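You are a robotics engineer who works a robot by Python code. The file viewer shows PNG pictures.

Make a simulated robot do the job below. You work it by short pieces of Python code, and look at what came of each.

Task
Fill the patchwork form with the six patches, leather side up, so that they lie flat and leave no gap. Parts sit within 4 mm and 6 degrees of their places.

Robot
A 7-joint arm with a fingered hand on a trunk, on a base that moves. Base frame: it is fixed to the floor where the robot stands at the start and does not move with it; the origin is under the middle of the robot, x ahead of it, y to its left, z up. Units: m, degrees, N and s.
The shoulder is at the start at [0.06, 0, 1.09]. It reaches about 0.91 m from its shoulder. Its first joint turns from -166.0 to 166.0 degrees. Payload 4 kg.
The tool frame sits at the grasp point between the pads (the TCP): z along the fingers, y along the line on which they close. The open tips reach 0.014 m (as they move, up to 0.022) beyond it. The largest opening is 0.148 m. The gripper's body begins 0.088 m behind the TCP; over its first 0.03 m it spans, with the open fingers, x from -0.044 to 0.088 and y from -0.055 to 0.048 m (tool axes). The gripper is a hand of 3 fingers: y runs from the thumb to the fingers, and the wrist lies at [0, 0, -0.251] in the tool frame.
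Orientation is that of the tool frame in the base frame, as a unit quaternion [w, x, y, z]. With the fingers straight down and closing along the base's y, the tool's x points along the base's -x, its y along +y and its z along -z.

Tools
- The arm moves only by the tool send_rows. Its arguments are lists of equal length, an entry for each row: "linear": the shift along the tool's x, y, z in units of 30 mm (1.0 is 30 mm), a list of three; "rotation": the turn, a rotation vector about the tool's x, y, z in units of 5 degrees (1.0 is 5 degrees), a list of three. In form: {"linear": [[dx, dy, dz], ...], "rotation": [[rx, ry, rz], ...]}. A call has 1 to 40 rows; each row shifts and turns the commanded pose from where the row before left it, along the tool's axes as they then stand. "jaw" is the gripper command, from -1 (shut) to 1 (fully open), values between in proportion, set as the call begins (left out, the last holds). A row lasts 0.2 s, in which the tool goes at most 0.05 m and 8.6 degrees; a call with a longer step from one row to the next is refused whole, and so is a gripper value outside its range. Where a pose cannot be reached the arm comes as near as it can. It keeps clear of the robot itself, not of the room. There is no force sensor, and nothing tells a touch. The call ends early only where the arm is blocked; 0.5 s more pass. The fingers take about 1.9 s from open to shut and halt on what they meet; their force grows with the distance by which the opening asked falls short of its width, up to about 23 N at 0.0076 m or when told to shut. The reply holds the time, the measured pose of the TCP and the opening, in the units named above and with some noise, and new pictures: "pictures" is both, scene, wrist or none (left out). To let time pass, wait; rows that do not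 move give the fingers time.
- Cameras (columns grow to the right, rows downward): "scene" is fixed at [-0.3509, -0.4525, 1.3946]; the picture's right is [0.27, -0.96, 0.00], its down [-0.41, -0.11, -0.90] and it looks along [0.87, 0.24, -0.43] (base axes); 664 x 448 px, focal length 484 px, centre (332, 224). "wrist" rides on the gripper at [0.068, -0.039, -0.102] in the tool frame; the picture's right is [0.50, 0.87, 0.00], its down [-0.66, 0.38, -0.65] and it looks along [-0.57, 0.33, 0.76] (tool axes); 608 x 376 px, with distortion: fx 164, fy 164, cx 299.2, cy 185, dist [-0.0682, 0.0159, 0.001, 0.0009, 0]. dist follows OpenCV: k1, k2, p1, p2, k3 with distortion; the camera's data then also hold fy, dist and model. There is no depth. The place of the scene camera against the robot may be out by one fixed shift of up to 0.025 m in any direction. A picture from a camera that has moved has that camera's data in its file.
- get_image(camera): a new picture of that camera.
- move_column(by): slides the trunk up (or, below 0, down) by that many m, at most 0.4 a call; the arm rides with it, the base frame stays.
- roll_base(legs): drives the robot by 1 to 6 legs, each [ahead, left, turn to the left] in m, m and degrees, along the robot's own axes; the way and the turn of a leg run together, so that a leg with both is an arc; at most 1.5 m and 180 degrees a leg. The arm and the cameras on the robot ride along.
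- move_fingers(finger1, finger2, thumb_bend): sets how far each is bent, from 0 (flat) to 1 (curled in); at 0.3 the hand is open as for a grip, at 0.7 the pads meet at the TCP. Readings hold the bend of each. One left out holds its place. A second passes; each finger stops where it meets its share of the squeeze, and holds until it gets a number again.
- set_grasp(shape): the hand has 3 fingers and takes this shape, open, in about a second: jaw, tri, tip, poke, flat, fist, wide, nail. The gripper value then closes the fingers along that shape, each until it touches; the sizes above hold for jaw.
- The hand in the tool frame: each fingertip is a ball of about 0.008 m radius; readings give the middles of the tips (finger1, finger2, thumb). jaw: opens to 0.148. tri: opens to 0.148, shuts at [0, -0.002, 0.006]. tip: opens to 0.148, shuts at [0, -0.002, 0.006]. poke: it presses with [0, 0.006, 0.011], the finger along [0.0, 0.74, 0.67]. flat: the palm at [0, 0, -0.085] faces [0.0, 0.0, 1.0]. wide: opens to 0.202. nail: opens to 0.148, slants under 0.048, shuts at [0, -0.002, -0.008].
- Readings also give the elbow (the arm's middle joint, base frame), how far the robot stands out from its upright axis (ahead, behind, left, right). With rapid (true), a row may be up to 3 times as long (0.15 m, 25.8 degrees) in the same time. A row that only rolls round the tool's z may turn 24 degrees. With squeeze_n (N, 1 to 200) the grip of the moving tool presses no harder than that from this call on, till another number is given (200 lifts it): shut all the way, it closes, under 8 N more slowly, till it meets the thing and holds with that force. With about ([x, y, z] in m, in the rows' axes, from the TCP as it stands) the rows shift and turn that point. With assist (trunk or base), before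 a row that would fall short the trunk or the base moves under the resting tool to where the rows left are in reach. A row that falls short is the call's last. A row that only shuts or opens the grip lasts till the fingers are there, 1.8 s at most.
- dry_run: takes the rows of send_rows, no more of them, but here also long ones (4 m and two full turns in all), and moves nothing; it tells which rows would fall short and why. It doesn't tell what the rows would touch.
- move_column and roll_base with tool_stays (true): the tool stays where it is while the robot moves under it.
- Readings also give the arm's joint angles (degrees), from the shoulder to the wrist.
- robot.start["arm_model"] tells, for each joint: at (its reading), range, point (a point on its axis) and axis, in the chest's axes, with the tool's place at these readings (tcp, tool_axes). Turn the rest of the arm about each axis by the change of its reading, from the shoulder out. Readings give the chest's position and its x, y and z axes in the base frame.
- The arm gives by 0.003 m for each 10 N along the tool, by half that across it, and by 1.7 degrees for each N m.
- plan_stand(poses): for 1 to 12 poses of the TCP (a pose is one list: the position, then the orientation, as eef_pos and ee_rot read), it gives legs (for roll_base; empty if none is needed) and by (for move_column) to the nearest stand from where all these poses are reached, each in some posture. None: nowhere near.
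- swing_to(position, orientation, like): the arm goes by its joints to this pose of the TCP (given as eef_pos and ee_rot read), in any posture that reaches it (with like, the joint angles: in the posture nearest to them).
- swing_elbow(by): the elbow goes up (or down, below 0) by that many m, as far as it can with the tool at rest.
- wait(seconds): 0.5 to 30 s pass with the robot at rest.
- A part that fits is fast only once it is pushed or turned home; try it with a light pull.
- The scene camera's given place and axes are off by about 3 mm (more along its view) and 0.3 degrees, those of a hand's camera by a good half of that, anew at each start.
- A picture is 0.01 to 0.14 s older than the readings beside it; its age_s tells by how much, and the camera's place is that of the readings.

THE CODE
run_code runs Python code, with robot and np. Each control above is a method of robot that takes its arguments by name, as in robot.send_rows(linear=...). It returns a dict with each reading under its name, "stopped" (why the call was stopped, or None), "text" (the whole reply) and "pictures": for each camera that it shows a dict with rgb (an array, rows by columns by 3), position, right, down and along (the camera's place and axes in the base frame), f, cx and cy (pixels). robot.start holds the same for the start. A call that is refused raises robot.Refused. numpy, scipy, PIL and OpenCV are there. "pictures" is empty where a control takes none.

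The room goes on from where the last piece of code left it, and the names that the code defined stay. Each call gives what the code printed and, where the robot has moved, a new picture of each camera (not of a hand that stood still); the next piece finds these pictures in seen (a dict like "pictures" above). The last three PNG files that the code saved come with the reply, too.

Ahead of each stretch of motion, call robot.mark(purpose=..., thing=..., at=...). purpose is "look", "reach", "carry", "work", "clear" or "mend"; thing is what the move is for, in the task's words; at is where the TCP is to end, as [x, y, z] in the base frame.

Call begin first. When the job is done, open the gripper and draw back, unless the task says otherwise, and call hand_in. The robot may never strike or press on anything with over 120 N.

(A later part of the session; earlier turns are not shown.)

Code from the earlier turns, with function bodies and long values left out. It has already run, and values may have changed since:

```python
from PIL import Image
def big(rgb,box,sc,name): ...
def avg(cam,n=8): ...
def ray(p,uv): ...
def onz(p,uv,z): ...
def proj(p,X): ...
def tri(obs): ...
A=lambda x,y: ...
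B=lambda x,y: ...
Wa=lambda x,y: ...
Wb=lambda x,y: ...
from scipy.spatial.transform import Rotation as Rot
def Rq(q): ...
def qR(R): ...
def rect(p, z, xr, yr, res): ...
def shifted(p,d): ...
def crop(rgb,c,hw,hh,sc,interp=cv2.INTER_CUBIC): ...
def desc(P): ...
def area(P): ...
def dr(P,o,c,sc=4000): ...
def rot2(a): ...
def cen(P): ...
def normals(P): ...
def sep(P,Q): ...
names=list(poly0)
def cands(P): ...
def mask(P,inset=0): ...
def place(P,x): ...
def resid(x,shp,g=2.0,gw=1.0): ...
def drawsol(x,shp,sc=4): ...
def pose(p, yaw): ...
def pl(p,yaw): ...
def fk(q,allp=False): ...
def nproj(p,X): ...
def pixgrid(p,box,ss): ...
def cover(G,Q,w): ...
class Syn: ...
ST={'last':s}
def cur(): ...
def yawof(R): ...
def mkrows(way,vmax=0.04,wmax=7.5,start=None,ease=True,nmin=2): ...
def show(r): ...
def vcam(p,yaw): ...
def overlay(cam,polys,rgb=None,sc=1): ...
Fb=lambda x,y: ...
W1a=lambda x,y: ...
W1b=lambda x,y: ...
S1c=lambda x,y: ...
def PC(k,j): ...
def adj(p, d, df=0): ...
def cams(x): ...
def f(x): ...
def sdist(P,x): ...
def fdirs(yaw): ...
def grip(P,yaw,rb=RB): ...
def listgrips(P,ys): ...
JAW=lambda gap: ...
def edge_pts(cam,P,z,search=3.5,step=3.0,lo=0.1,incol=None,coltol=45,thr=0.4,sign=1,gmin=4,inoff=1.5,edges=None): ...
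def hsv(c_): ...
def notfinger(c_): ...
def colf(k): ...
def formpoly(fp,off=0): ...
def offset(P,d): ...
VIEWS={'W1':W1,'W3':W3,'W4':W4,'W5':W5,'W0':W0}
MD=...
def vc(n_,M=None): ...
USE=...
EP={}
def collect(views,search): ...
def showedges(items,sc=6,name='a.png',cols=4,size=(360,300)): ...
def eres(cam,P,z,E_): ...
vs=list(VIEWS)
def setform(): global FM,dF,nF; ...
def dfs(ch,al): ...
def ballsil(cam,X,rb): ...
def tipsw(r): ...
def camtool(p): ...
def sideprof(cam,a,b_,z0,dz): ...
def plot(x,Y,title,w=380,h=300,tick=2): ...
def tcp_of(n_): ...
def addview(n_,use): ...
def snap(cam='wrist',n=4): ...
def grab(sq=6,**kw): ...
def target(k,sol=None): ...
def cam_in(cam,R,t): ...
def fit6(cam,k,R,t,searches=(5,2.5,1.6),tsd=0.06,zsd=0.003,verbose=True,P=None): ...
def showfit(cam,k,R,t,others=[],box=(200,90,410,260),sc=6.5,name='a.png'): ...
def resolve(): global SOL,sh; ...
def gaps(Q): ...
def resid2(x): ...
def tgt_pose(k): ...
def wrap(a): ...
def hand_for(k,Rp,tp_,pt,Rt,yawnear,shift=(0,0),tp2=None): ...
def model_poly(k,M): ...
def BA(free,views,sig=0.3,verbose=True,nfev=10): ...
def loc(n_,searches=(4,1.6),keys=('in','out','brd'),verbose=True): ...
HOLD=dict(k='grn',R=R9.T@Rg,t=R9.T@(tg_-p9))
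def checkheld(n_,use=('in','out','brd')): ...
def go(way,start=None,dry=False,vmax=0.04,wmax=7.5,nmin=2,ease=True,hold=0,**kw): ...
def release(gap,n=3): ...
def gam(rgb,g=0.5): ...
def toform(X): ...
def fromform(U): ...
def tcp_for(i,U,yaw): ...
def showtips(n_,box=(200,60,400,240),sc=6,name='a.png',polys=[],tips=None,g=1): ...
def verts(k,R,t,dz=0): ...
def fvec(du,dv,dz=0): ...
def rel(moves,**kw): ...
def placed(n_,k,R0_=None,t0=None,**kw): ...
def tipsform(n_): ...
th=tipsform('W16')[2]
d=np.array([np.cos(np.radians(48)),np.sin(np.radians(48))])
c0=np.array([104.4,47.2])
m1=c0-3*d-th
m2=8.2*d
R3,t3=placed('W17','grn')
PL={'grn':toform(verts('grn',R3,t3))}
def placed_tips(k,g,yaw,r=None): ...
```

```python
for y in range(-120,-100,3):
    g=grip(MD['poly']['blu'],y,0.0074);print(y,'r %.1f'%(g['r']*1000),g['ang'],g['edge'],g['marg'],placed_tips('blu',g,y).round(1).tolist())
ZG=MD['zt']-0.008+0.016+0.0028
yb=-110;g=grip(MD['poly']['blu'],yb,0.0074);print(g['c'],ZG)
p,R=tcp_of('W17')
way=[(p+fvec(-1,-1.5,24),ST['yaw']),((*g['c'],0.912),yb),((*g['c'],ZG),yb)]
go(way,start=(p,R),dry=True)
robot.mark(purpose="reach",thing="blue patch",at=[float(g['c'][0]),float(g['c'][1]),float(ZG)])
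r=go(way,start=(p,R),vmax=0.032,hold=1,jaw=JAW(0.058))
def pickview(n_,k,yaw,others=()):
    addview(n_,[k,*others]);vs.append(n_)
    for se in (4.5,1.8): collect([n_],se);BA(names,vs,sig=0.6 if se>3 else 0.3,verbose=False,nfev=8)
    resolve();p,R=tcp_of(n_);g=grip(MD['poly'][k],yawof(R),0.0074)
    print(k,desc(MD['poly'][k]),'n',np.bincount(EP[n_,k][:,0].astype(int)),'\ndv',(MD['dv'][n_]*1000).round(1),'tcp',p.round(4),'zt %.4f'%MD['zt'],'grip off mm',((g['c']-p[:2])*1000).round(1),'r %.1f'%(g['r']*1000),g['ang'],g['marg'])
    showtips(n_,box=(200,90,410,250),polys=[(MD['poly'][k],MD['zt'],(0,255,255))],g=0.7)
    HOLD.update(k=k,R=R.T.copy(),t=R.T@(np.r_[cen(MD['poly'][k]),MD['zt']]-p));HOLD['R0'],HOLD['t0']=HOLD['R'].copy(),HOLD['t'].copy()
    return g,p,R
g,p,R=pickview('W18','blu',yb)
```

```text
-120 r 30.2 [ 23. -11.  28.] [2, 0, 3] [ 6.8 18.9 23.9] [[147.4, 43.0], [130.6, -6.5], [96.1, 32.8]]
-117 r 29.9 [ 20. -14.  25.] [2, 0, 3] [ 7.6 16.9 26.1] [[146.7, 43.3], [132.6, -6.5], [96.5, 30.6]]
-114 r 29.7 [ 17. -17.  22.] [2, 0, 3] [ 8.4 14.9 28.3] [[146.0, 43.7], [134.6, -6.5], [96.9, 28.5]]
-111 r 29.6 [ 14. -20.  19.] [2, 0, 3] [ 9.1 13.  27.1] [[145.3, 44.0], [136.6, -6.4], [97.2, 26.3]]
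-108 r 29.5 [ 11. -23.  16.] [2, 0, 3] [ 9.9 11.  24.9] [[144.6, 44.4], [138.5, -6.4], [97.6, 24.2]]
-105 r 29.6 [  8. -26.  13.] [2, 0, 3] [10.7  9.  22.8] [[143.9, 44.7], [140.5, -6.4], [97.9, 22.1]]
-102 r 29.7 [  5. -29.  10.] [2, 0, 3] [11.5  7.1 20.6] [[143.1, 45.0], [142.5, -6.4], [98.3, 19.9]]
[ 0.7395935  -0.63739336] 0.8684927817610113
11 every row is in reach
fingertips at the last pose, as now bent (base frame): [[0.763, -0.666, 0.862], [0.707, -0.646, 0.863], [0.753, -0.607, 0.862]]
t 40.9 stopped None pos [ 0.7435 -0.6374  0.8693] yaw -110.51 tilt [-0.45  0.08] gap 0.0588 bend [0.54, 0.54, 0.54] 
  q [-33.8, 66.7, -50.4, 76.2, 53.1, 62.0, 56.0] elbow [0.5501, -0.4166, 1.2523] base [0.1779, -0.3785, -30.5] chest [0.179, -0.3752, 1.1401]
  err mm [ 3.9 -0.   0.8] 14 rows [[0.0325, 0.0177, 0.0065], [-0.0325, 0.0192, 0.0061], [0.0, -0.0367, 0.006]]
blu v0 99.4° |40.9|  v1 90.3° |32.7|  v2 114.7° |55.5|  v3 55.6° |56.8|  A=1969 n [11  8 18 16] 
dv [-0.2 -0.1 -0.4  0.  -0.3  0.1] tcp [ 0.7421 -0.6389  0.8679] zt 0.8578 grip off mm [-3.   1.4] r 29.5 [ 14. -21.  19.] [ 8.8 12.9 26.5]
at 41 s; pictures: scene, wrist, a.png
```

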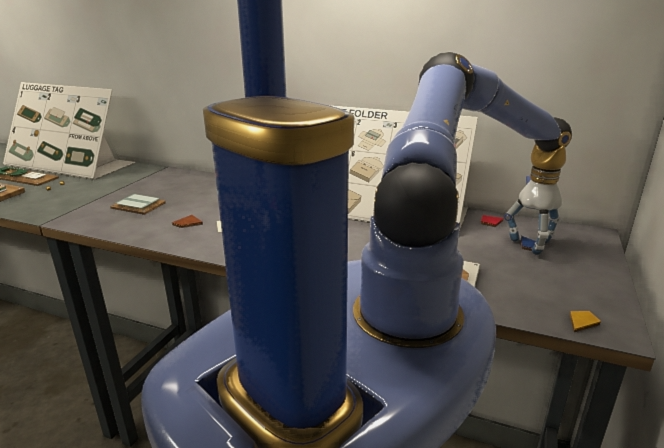

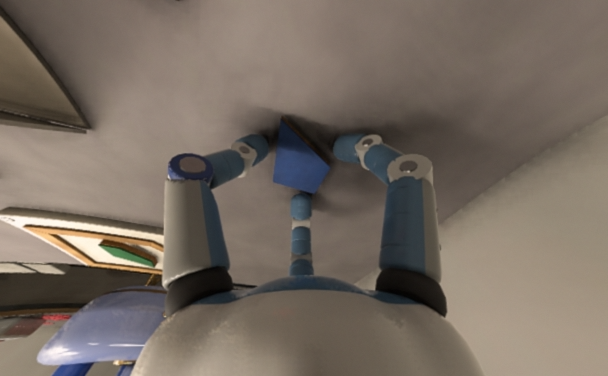

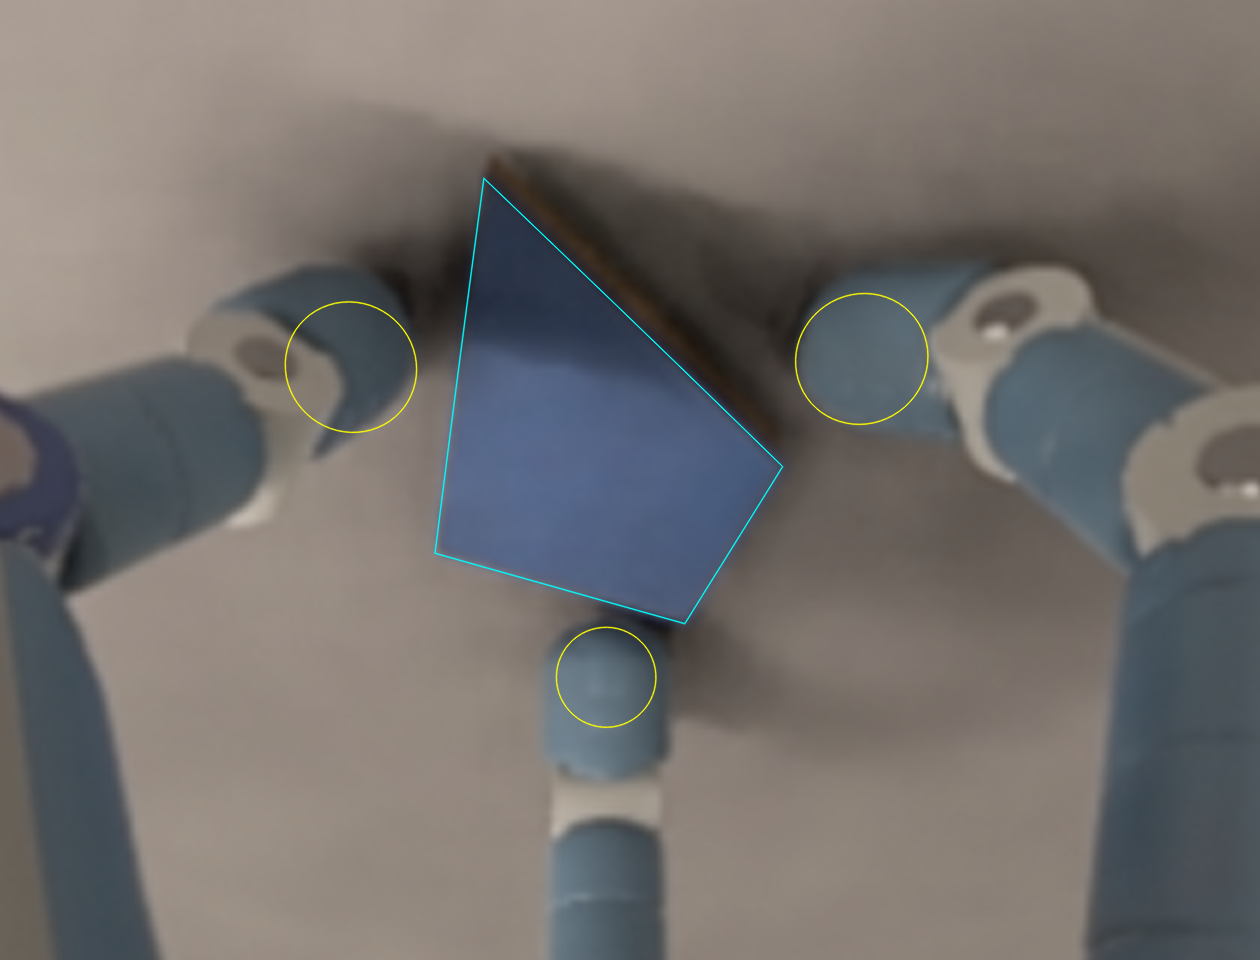

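```python
ZG=MD['zt']-0.008+0.016+0.0028
r=go([((*g['c'],ZG),yawof(R))],start=(p,R),vmax=0.004,nmin=1,ease=False,hold=6,jaw=-1,squeeze_n=3.5)
addview('W19',[]);p,R=tcp_of('W19')
Rb_,tb_=fit6(vc('W19'),'blu',np.eye(3),np.r_[cen(MD['poly']['blu']),MD['zt']]);print(cen(MD['poly']['blu']),p)
showtips('W19',box=(200,90,410,250),polys=[(verts('blu',Rb_,tb_)[:,:2],tb_[2],(0,255,255))],g=0.7)
```

```text
t 42.7 stopped None pos [ 0.7385 -0.6366  0.8712] yaw -110.62 tilt [ 0.37 -0.53] gap 0.0373 bend [0.61, 0.62, 0.6] 
  q [-34.5, 65.6, -50.5, 78.3, 53.4, 60.6, 55.1] elbow [0.5486, -0.4083, 1.2604] base [0.1779, -0.3785, -30.5] chest [0.1788, -0.3751, 1.1401]
  err mm [-0.7  0.9  2.6] 7 rows [[0.0226, 0.012, 0.0055], [-0.0197, 0.0108, 0.0047], [0.0005, -0.0246, 0.005]]
blu n [10 11 23 16] med px 0.10 t [ 0.7431 -0.6362  0.8572] rot 0.43 tilt [0.6 0.9] sd [ 0.4  0.1  0.8 17.  20.2  4.6]
[ 0.74240595 -0.63683376] [ 0.73774223 -0.63726204  0.8704278 ]
at 43 s; pictures: scene, wrist, a.png
```

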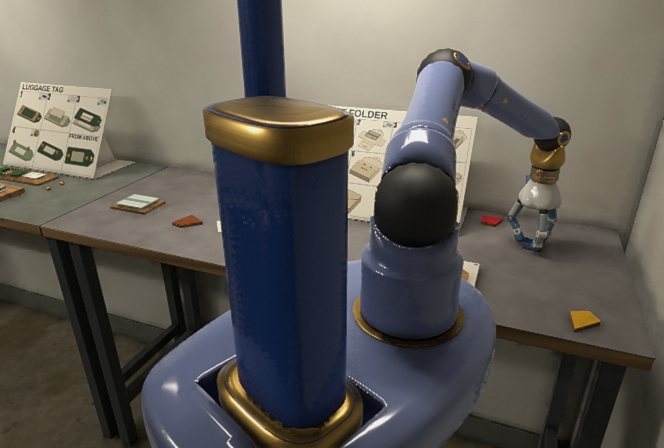

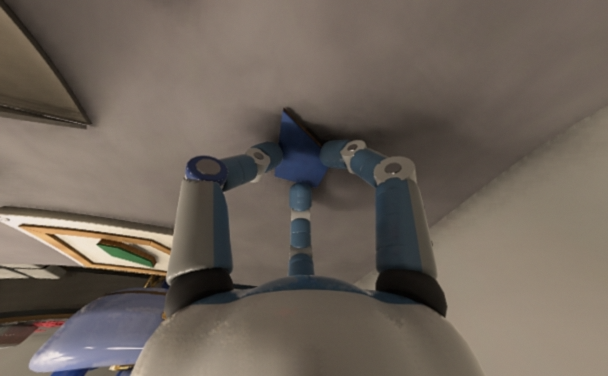

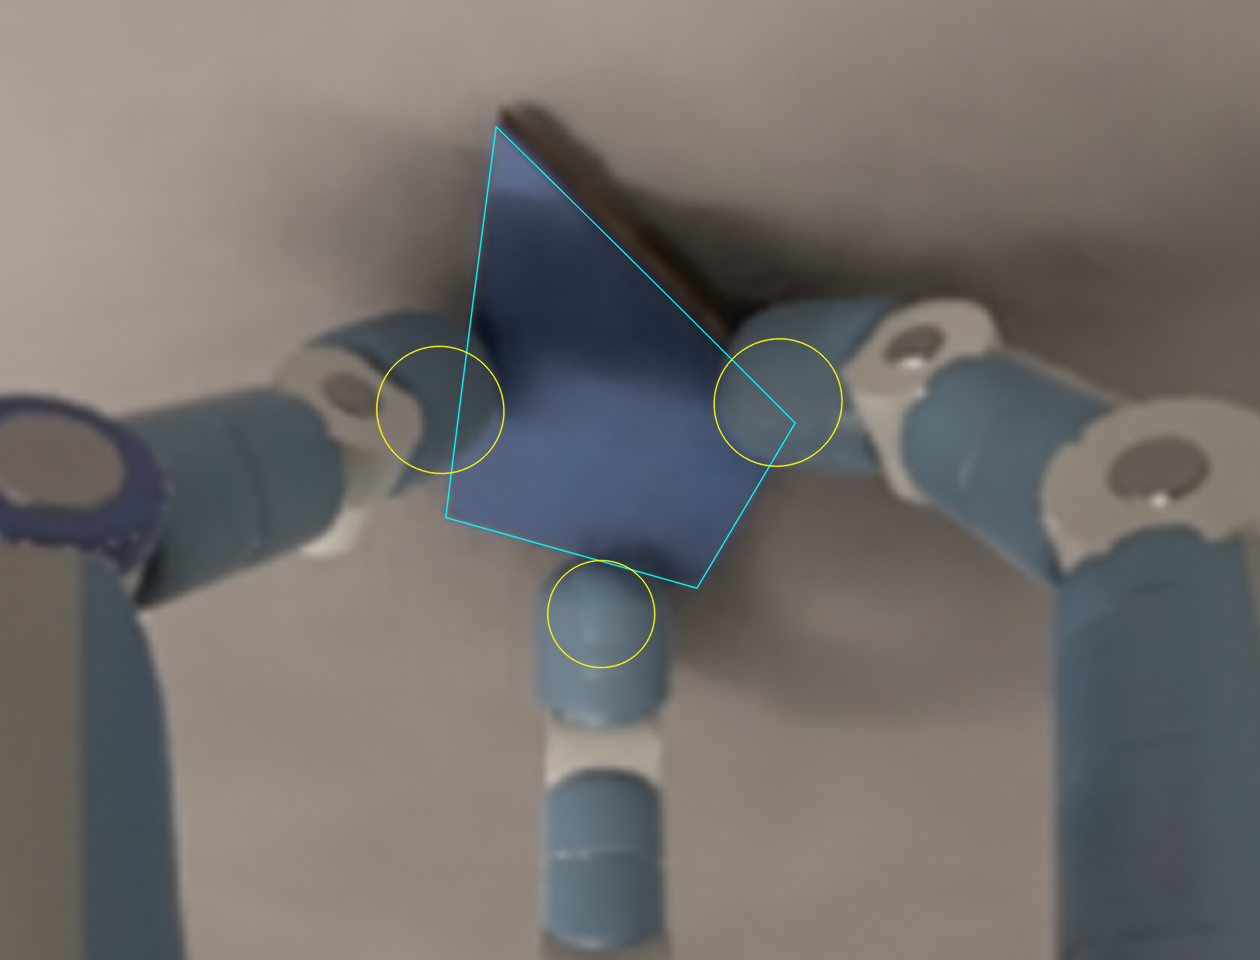

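```python
ZG=0.8660
robot.mark(purpose="mend",thing="blue patch",at=[float(g['c'][0]),float(g['c'][1]),ZG])
pc,Rc=ST['cmd']
r=robot.send_rows(linear=[[0,0,0]]*2+[[0,0,(pc[2]-ZG)/0.03],[0,0,0],[0,0,0]],rotation=[[0,0,0]]*5,jaw=JAW(0.053),pictures='wrist');ST['last']=r;show(r);print(r['fingertips'])
ST['cmd']=(np.r_[pc[:2],ZG],Rc)
addview('W20',[]);p,R=tcp_of('W20')
Rb_,tb_=fit6(vc('W20'),'blu',np.eye(3),np.r_[cen(MD['poly']['blu']),MD['zt']],tsd=0.002);print(cen(MD['poly']['blu']),p,'top below tcp %.1f'%((p[2]-tb_[2])*1000))
g=grip(verts('blu',Rb_,tb_)[:,:2],yawof(R),0.0074);print(((g['c']-p[:2])*1000).round(1),g)
showtips('W20',box=(200,90,410,250),polys=[(verts('blu',Rb_,tb_)[:,:2],tb_[2],(0,255,255))],g=0.7)
```

```text
t 44.4 stopped None pos [ 0.7404 -0.6369  0.8675] yaw -110.51 tilt [ 0.16 -0.38] gap 0.0534 bend [0.56, 0.56, 0.56] 
  q [-34.4, 65.9, -50.2, 78.3, 53.5, 60.3, 55.0] elbow [0.5492, -0.4123, 1.2583] base [0.1779, -0.3785, -30.5] chest [0.1792, -0.3752, 1.1401]
[[0.0297, 0.0171, 0.0059], [-0.0292, 0.0172, 0.0061], [0.0007, -0.0342, 0.0058]]
blu n [19 13 30 28] med px 0.10 t [ 0.744  -0.636   0.8575] rot 0.30 tilt [-0.  0.] sd [0.1 0.1 0.2 2.  2.  2.6]
[ 0.74240595 -0.63683376] [ 0.73845803 -0.63669839  0.86659399] top below tcp 9.1
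[2.3 0.1] {'c': array([ 0.74079425, -0.63664694]), 'r': np.float64(0.029528103292683714), 'ang': array([ 15., -20.,  19.]), 'edge': [2, 0, 3], 'marg': array([ 8.7, 13. , 26.7]), 'off': np.float64(3.2287226205624306), 'cost': np.float64(4.736463289190862e-22)}
at 44 s; pictures: scene, wrist, a.png
```

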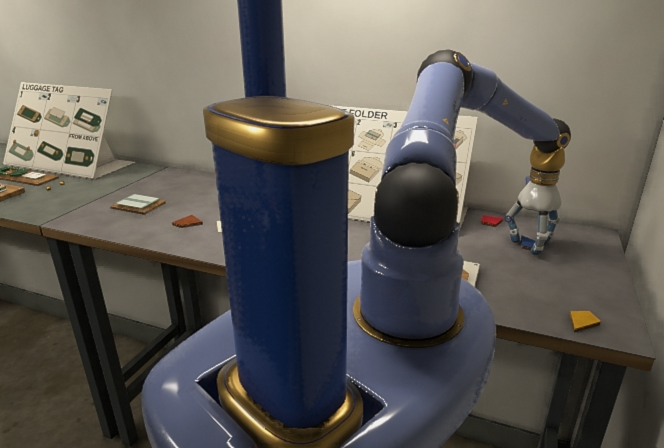

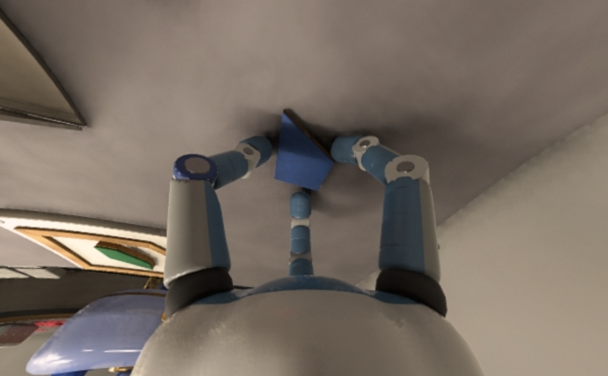

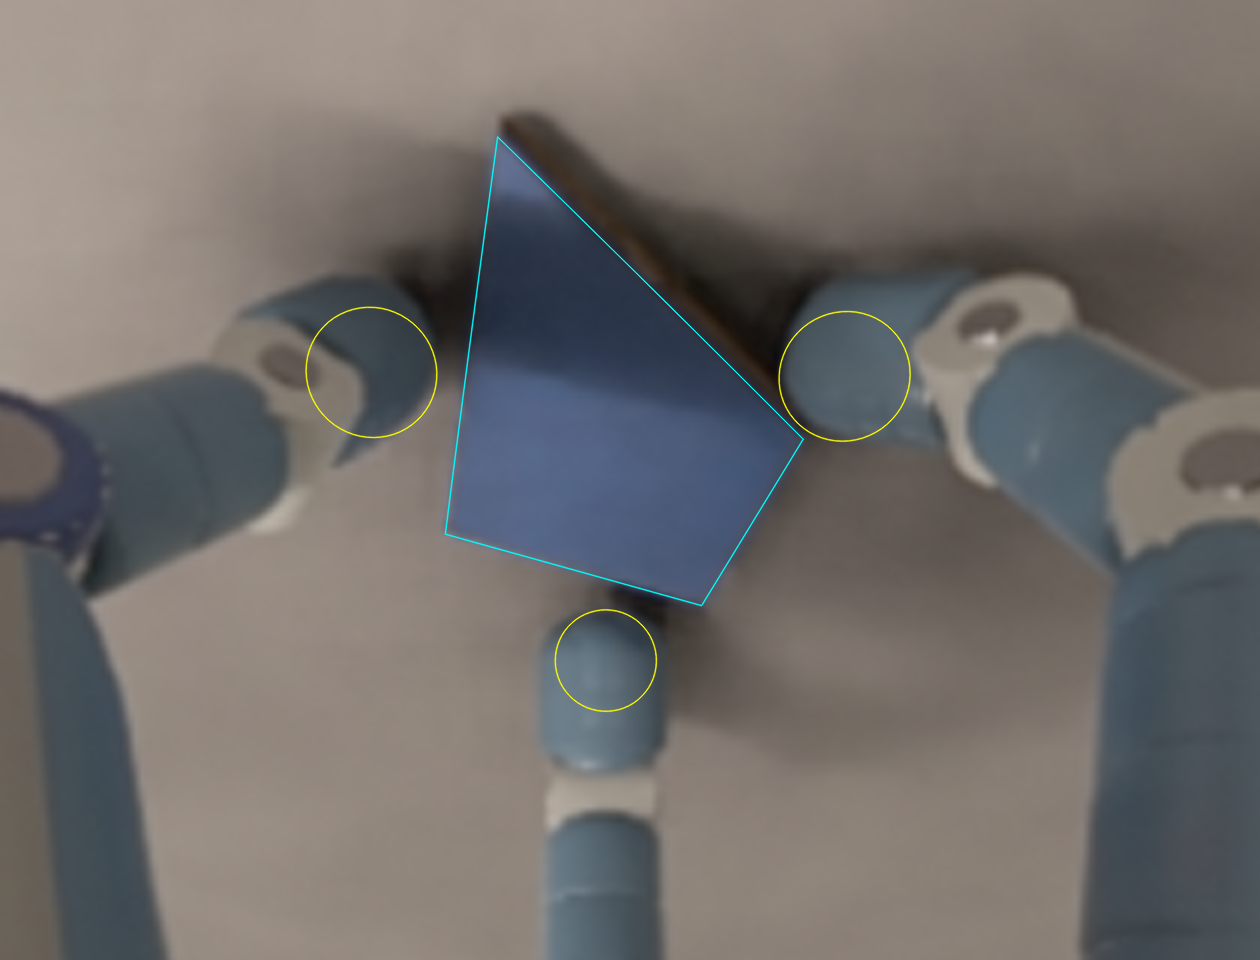

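```python
HOLD.update(k='blu',R=R.T@Rb_,t=R.T@(tb_-p));HOLD['R0'],HOLD['t0']=HOLD['R'].copy(),HOLD['t'].copy()
HOLD['t0']=R.T@(tb_-np.r_[g['c'],p[2]-0.001])
r=go([((*g['c'],p[2]-0.001),yawof(R))],start=(p,R),vmax=0.004,nmin=1,ease=False,hold=4,jaw=-1,squeeze_n=4)
def heldview(n_,**kw):
    addview(n_,[]);p,R=tcp_of(n_);k=HOLD['k']
    Rg,tg_=fit6(vc(n_),k,R@HOLD['R'],p+R@HOLD['t'],**kw);HOLD['R'],HOLD['t']=R.T@Rg,R.T@(tg_-p)
    dR=Rot.from_matrix(R@HOLD['R']@HOLD['R0'].T@R.T).as_rotvec()
    print('in tool',(HOLD['t']*1000).round(1),'before grip',(HOLD['t0']*1000).round(1),'turned',np.degrees(dR).round(1),'tcp',p.round(4),'radii',(np.linalg.norm(np.array(ST['last']['fingertips'])[:,:2],axis=1)*1000).round(1))
    showfit(vc(n_),k,Rg,tg_);return p,R,Rg,tg_
p,R,Rg,tg_=heldview('W21')
```

```text
t 45.6 stopped None pos [ 0.7418 -0.6374  0.8659] yaw -110.51 tilt [0.02 0.11] gap 0.0392 bend [0.59, 0.59, 0.6] 
  q [-33.8, 66.4, -50.0, 77.1, 53.5, 61.1, 55.4] elbow [0.5495, -0.4127, 1.2524] base [0.1779, -0.3785, -30.5] chest [0.179, -0.3752, 1.1401]
  err mm [ 1.  -0.8  0.3] 5 rows [[0.0248, 0.0149, 0.0059], [-0.0247, 0.0147, 0.0058], [0.0001, -0.0252, 0.0065]]
blu n [10 13 21 20] med px 0.10 t [ 0.7438 -0.6394  0.8574] rot -1.38 tilt [0.6 0.4] sd [ 0.3  0.1  0.6 12.  13.8  3.7]
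in tool [3.2 0.1 8. ] before grip [ 2.7 -1.7  8.1] turned [-0.8  0.3 -1.6] tcp [ 0.7408 -0.6383  0.8654] radii [28.9 28.7 25.2]
at 46 s; pictures: scene, wrist, a.png
```

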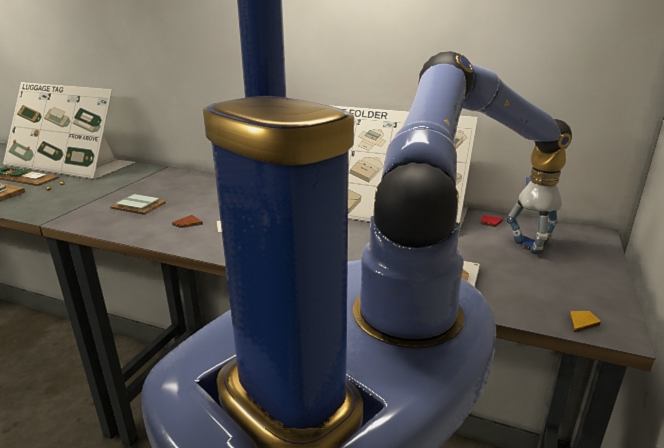

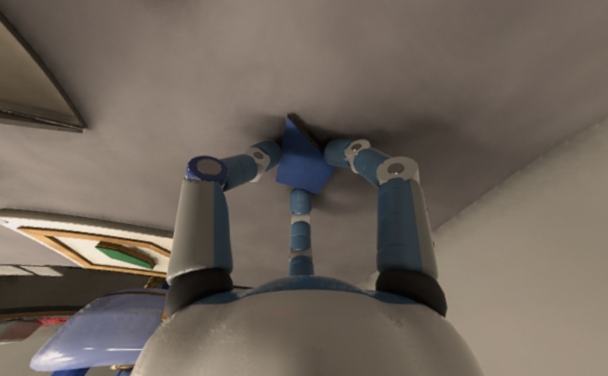

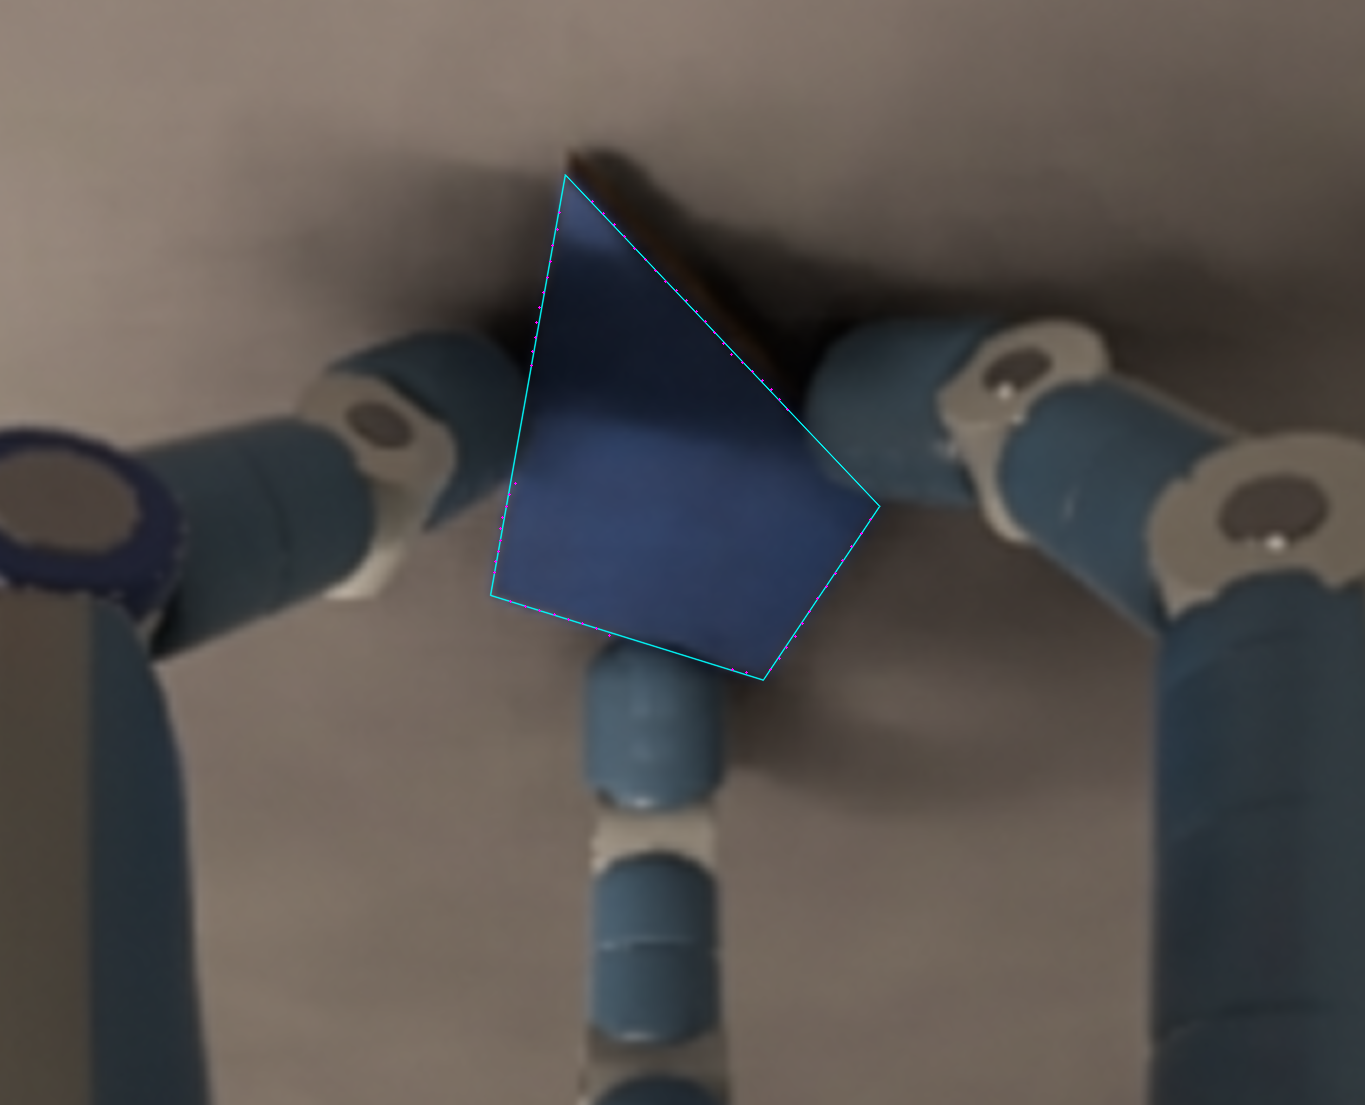

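```python
def aim(k,bias,Rg,tg_,p,R,yawnear,rec=0.8):
    c_,a=tgt_pose(k);turned=np.degrees(Rot.from_matrix(R@(R.T@Rg)@HOLD['R0'].T@R.T).as_rotvec())[2]
    return hand_for(k,Rg,tg_,p,R,yawnear,tp2=(c_+fvec(*bias[:2])[:2],a+rec*turned+(bias[2] if len(bias)>2 else 0)))
BI=(-1.3,0.9);ZH=0.8865
xy,yw=aim('blu',BI,Rg,tg_,p,R,-104);print(xy,yw)
way=[(p+[0,0,0.04],yawof(R)),((*xy,0.908),yw),((*xy,ZH+0.002),yw)]
robot.mark(purpose="carry",thing="blue patch",at=[float(xy[0]),float(xy[1]),ZH])
r=go(way,start=(p,R),vmax=0.028,hold=1)
def hover(n_,bias,others=(),box=(200,60,410,240),**kw):
    addview(n_,['in','out','brd']);loc(n_);p,R=tcp_of(n_);k=HOLD['k']
    Rg,tg_=fit6(vc(n_),k,R@HOLD['R'],p+R@HOLD['t'],searches=(4,1.6),**kw)
    print('in tool',(R.T@(tg_-p)*1000).round(1),'was',(HOLD['t']*1000).round(1),'turned',np.degrees(Rot.from_matrix(Rg@HOLD['R0'].T@R.T).as_rotvec()).round(1))
    HOLD['R'],HOLD['t']=R.T@Rg,R.T@(tg_-p)
    showfit(vc(n_),k,Rg,tg_,others=[(target(k),tg_[2],(255,255,0))]+[(fromform(PL[j]),0.869,(255,128,255)) for j in PL],box=box)
    xy,yw=aim(k,bias,Rg,tg_,p,R,ST['yaw']);print('correction (u,v) mm',(toform(xy)-toform(p)).round(1),'deg %.1f'%wrap(yw-yawof(R)),'underside',(verts(k,Rg,tg_,-.008)[:,2]*1000).round(1),toform(verts(k,Rg,tg_,-.008)).round(1).tolist())
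    return p,R,Rg,tg_,xy,yw
p,R,Rg,tg_,xy,yw=hover('W22',BI)
Rn,tn=placed('W22','grn',tsd=0.002)
```

```text
[ 0.5073899  -0.45260529] -105.70082043352681
t 49.0 stopped None pos [ 0.5045 -0.4532  0.8865] yaw -105.74 tilt [ 0.11 -0.02] gap 0.0396 bend [0.59, 0.59, 0.6] 
  q [-68.7, 33.2, -53.0, 143.2, 61.5, 29.8, 38.2] elbow [0.4053, -0.3038, 1.4097] base [0.1779, -0.3785, -30.5] chest [0.1791, -0.3751, 1.1397]
  err mm [-2.9 -0.6 -2. ] 16 rows [[0.0248, 0.0149, 0.0059], [-0.0241, 0.0144, 0.0062], [0.0001, -0.0252, 0.0065]]
W22 dv [-0.5  0.5  0.4  1.3  0.3  2.1] cost 15.4 n 187 tcp [ 0.5038 -0.4538  0.8875] yaw -105.87
blu n [11 13 22 21] med px 0.12 t [ 0.5073 -0.455   0.8799] rot 3.66 tilt [0.2 0.6] sd [ 0.3  0.1  0.6 12.8 13.   3.6]
in tool [3.7 0.2 7.6] was [3.2 0.1 8. ] turned [-0.9  0.  -1.3]
correction (u,v) mm [-1.8  2.9] deg 0.1 underside [871.8 872.2 872.2 871.6] [[108.9, -0.6], [149.7, -1.5], [150.7, 31.1], [100.9, 55.7]]
grn n [1 4 0 0 0] med px 0.10 t [ 0.552 -0.454  0.869] rot -106.25 tilt [ 0. -0.] sd [  1.3   0.4   3.    2.    2.  103.5]
  off mm (u,v) [-2.1 -1.9] deg 1.2 under [[90.5, 94.3], [98.0, 56.8], [148.7, 34.2], [147.8, 62.4], [113.6, 94.9]] [861. 861. 861. 861. 861.]
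at 49 s; pictures: scene, wrist, a.png
```

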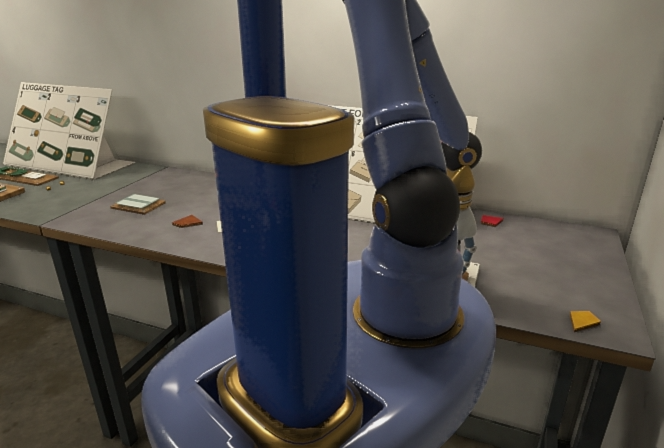

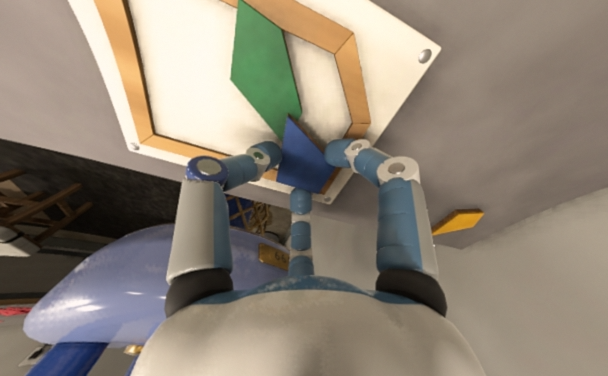

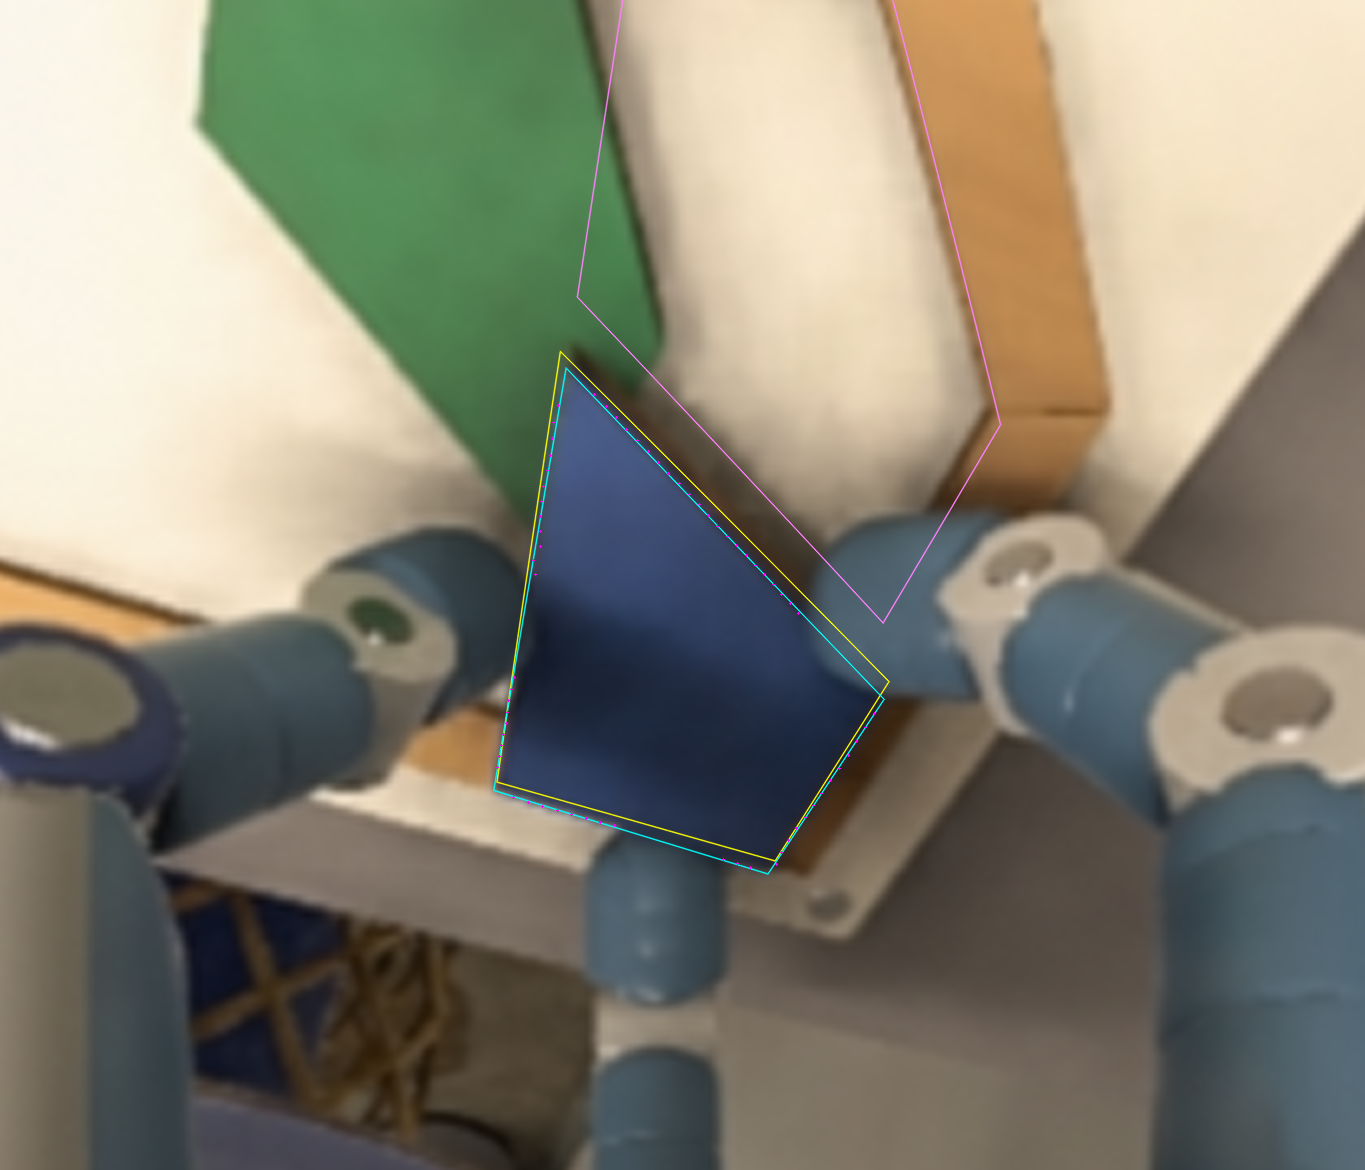

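```python
t=[]
for n_ in ('W18','W21'):
    im=overlay(vc(n_),[(fromform(PL['grn']),0.869,(255,0,255)),(formpoly(MD['fp']),MD['zr'],(0,255,255))],sc=7);t.append(im[195*7:295*7,0:200*7])
Image.fromarray(np.vstack(t)).save('a.png')
Image.fromarray(rect(vc('W22'),0.869,(0.46,0.64),(-0.52,-0.30),0.0002)).save('b.png')
```

```text
at 49 s; pictures: a.png, b.png
```

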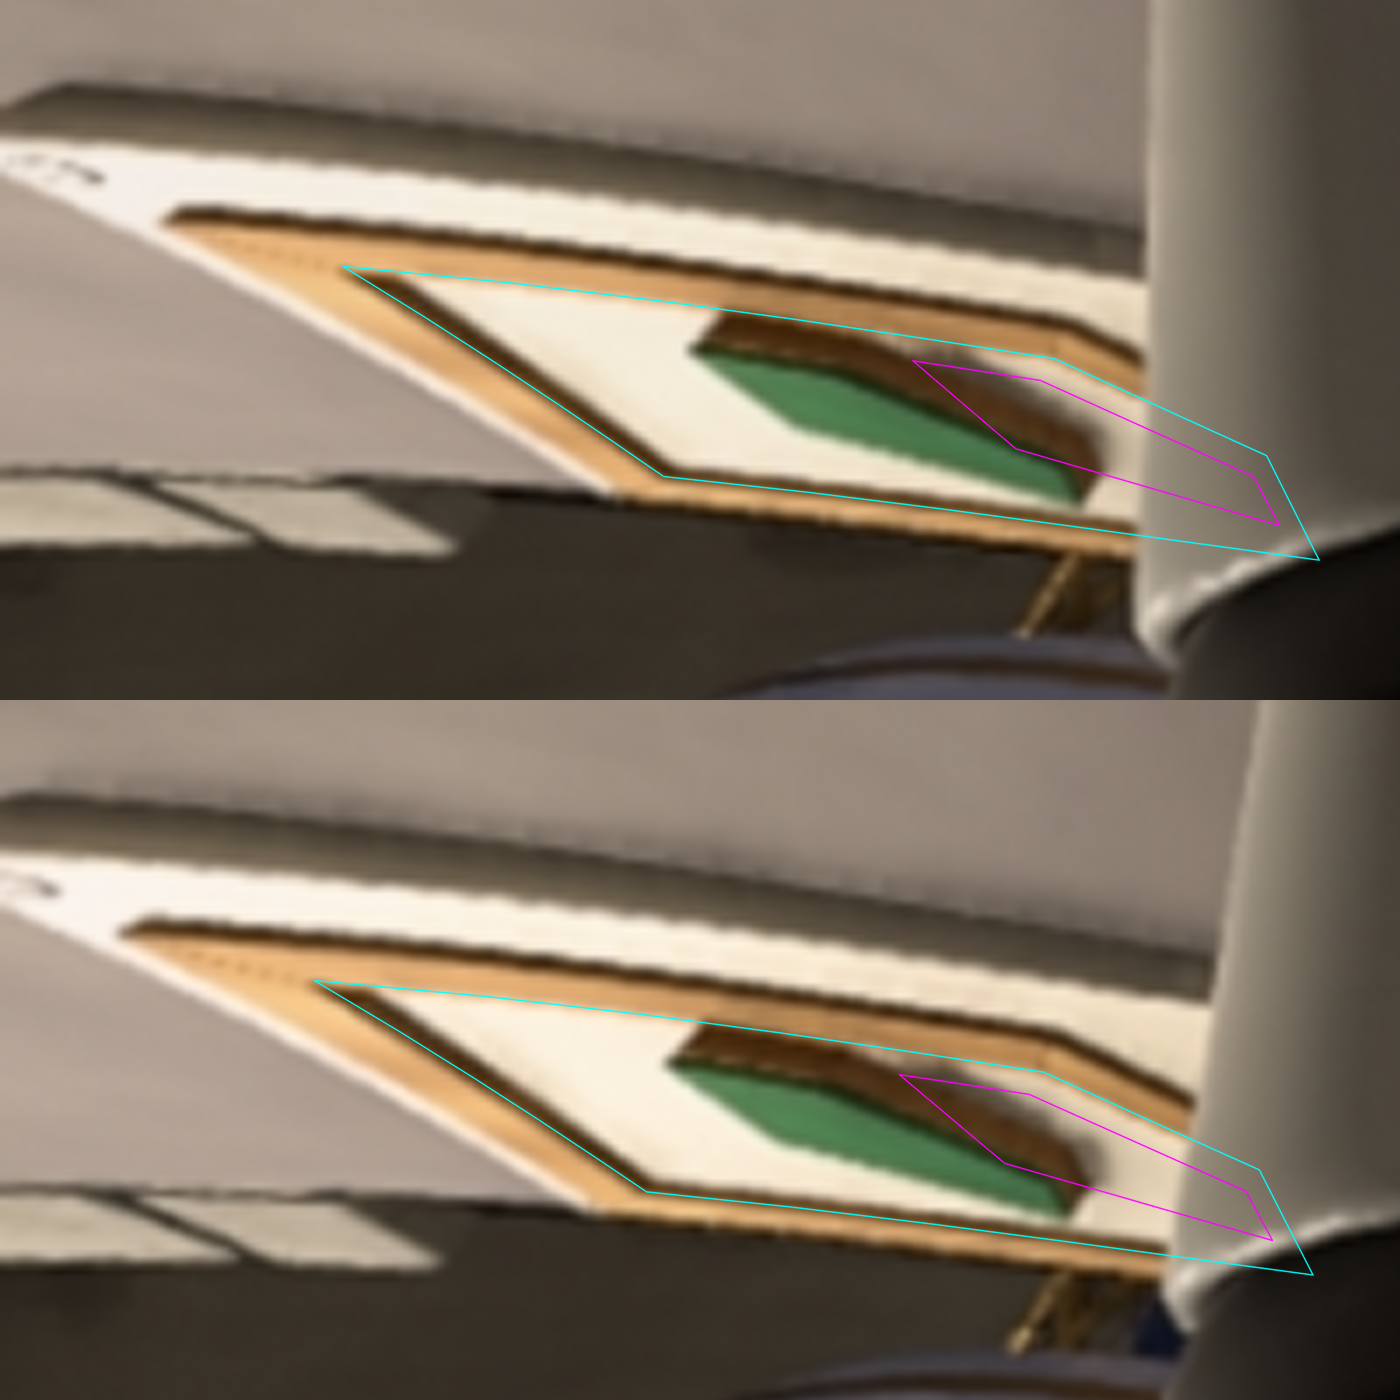

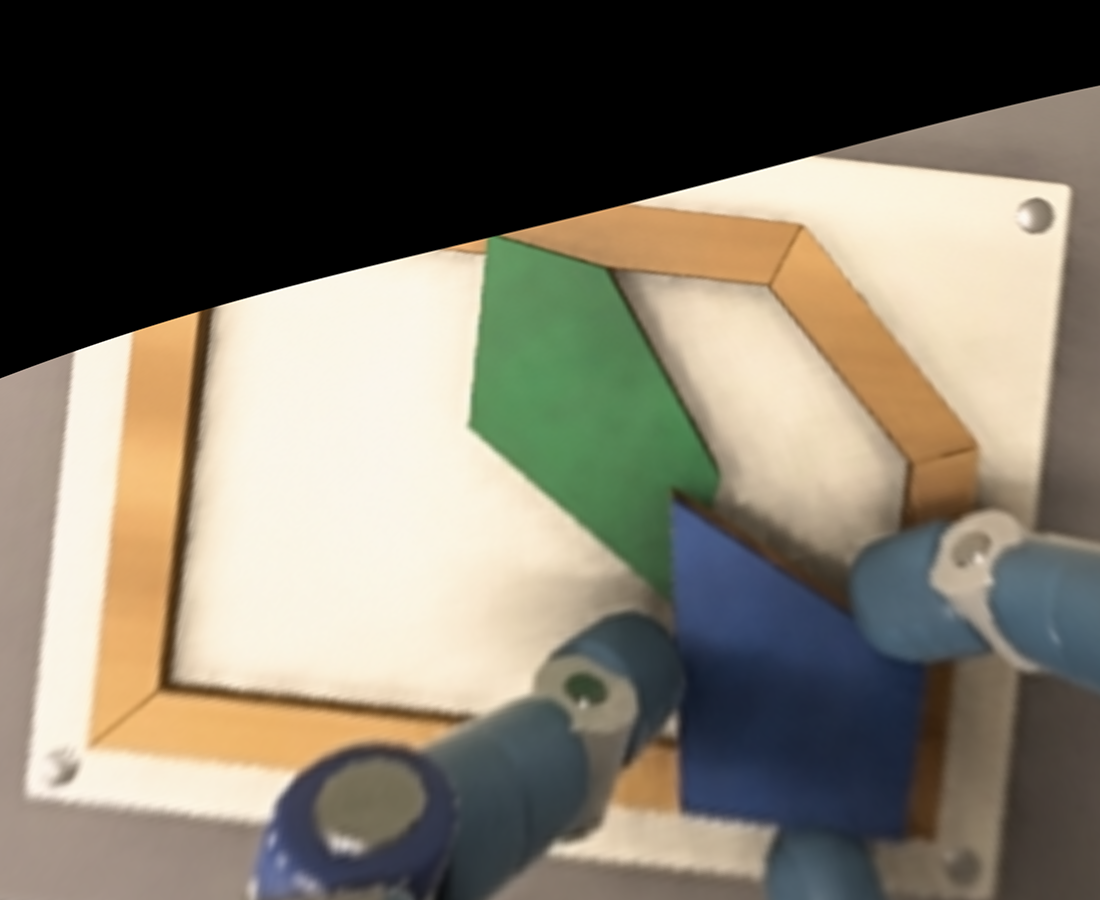

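```python
def fitflat(n_,k,U0,a0,z=0.869,searches=(6,3,1.6),**kw):
    R0_=Rot.from_rotvec([0,0,np.radians(tgt_pose(k)[1]+a0)]).as_matrix()
    return placed(n_,k,R0_,np.r_[fromform(U0),z],searches=searches,**kw)
pts=np.array([(490,236),(469,425),(722,478),(612,269)]);X=np.c_[0.64-pts[:,1]*0.0002,-0.30-pts[:,0]*0.0002];U=toform(X);print(U.round(1))
T_=toform(target('grn'));a_,b_=T_[[0,1,3,4]],U;H_=(a_-a_.mean(0)).T@(b_-b_.mean(0));ang=np.arctan2(H_[0,1]-H_[1,0],H_[0,0]+H_[1,1]);c_=b_.mean(0)+rot2(ang)@(cen(T_)-a_.mean(0));print(np.degrees(ang),c_)
Rn,tn=fitflat('W22','grn',c_,np.degrees(ang));GV=toform(verts('grn',Rn,tn))
showfit(vc('W22'),'grn',Rn,tn,box=(170,0,400,200),sc=6)
pH,RH=tcp_of('W22');print('tcp',toform(pH).round(1),'tips',tipsform('W22').round(1).tolist())
```

```text
[[ 59.6 101. ]
 [ 59.6  63. ]
 [111.   58. ]
 [ 84.6  97.1]]
-10.663545774806842 [83.6821513  68.06323551]
grn n [29 29  2 30 18] med px 0.08 t [ 0.5571 -0.4186  0.8721] rot -118.21 tilt [-6.7 -0.2] sd [ 0.1  0.1  0.4 15.2 19.   5.4]
  off mm (u,v) [-37.9  -0.7] deg -10.8 under [[61.0, 101.7], [60.5, 63.7], [105.2, 31.2], [110.4, 58.8], [83.8, 97.5]] [868.3 863.9 859.4 862.5 867.5]
tcp [124.8  18.6] tips [[143.6, 40.6], [135.0, -7.5], [100.0, 22.9]]
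at 49 s; pictures: a.png
```

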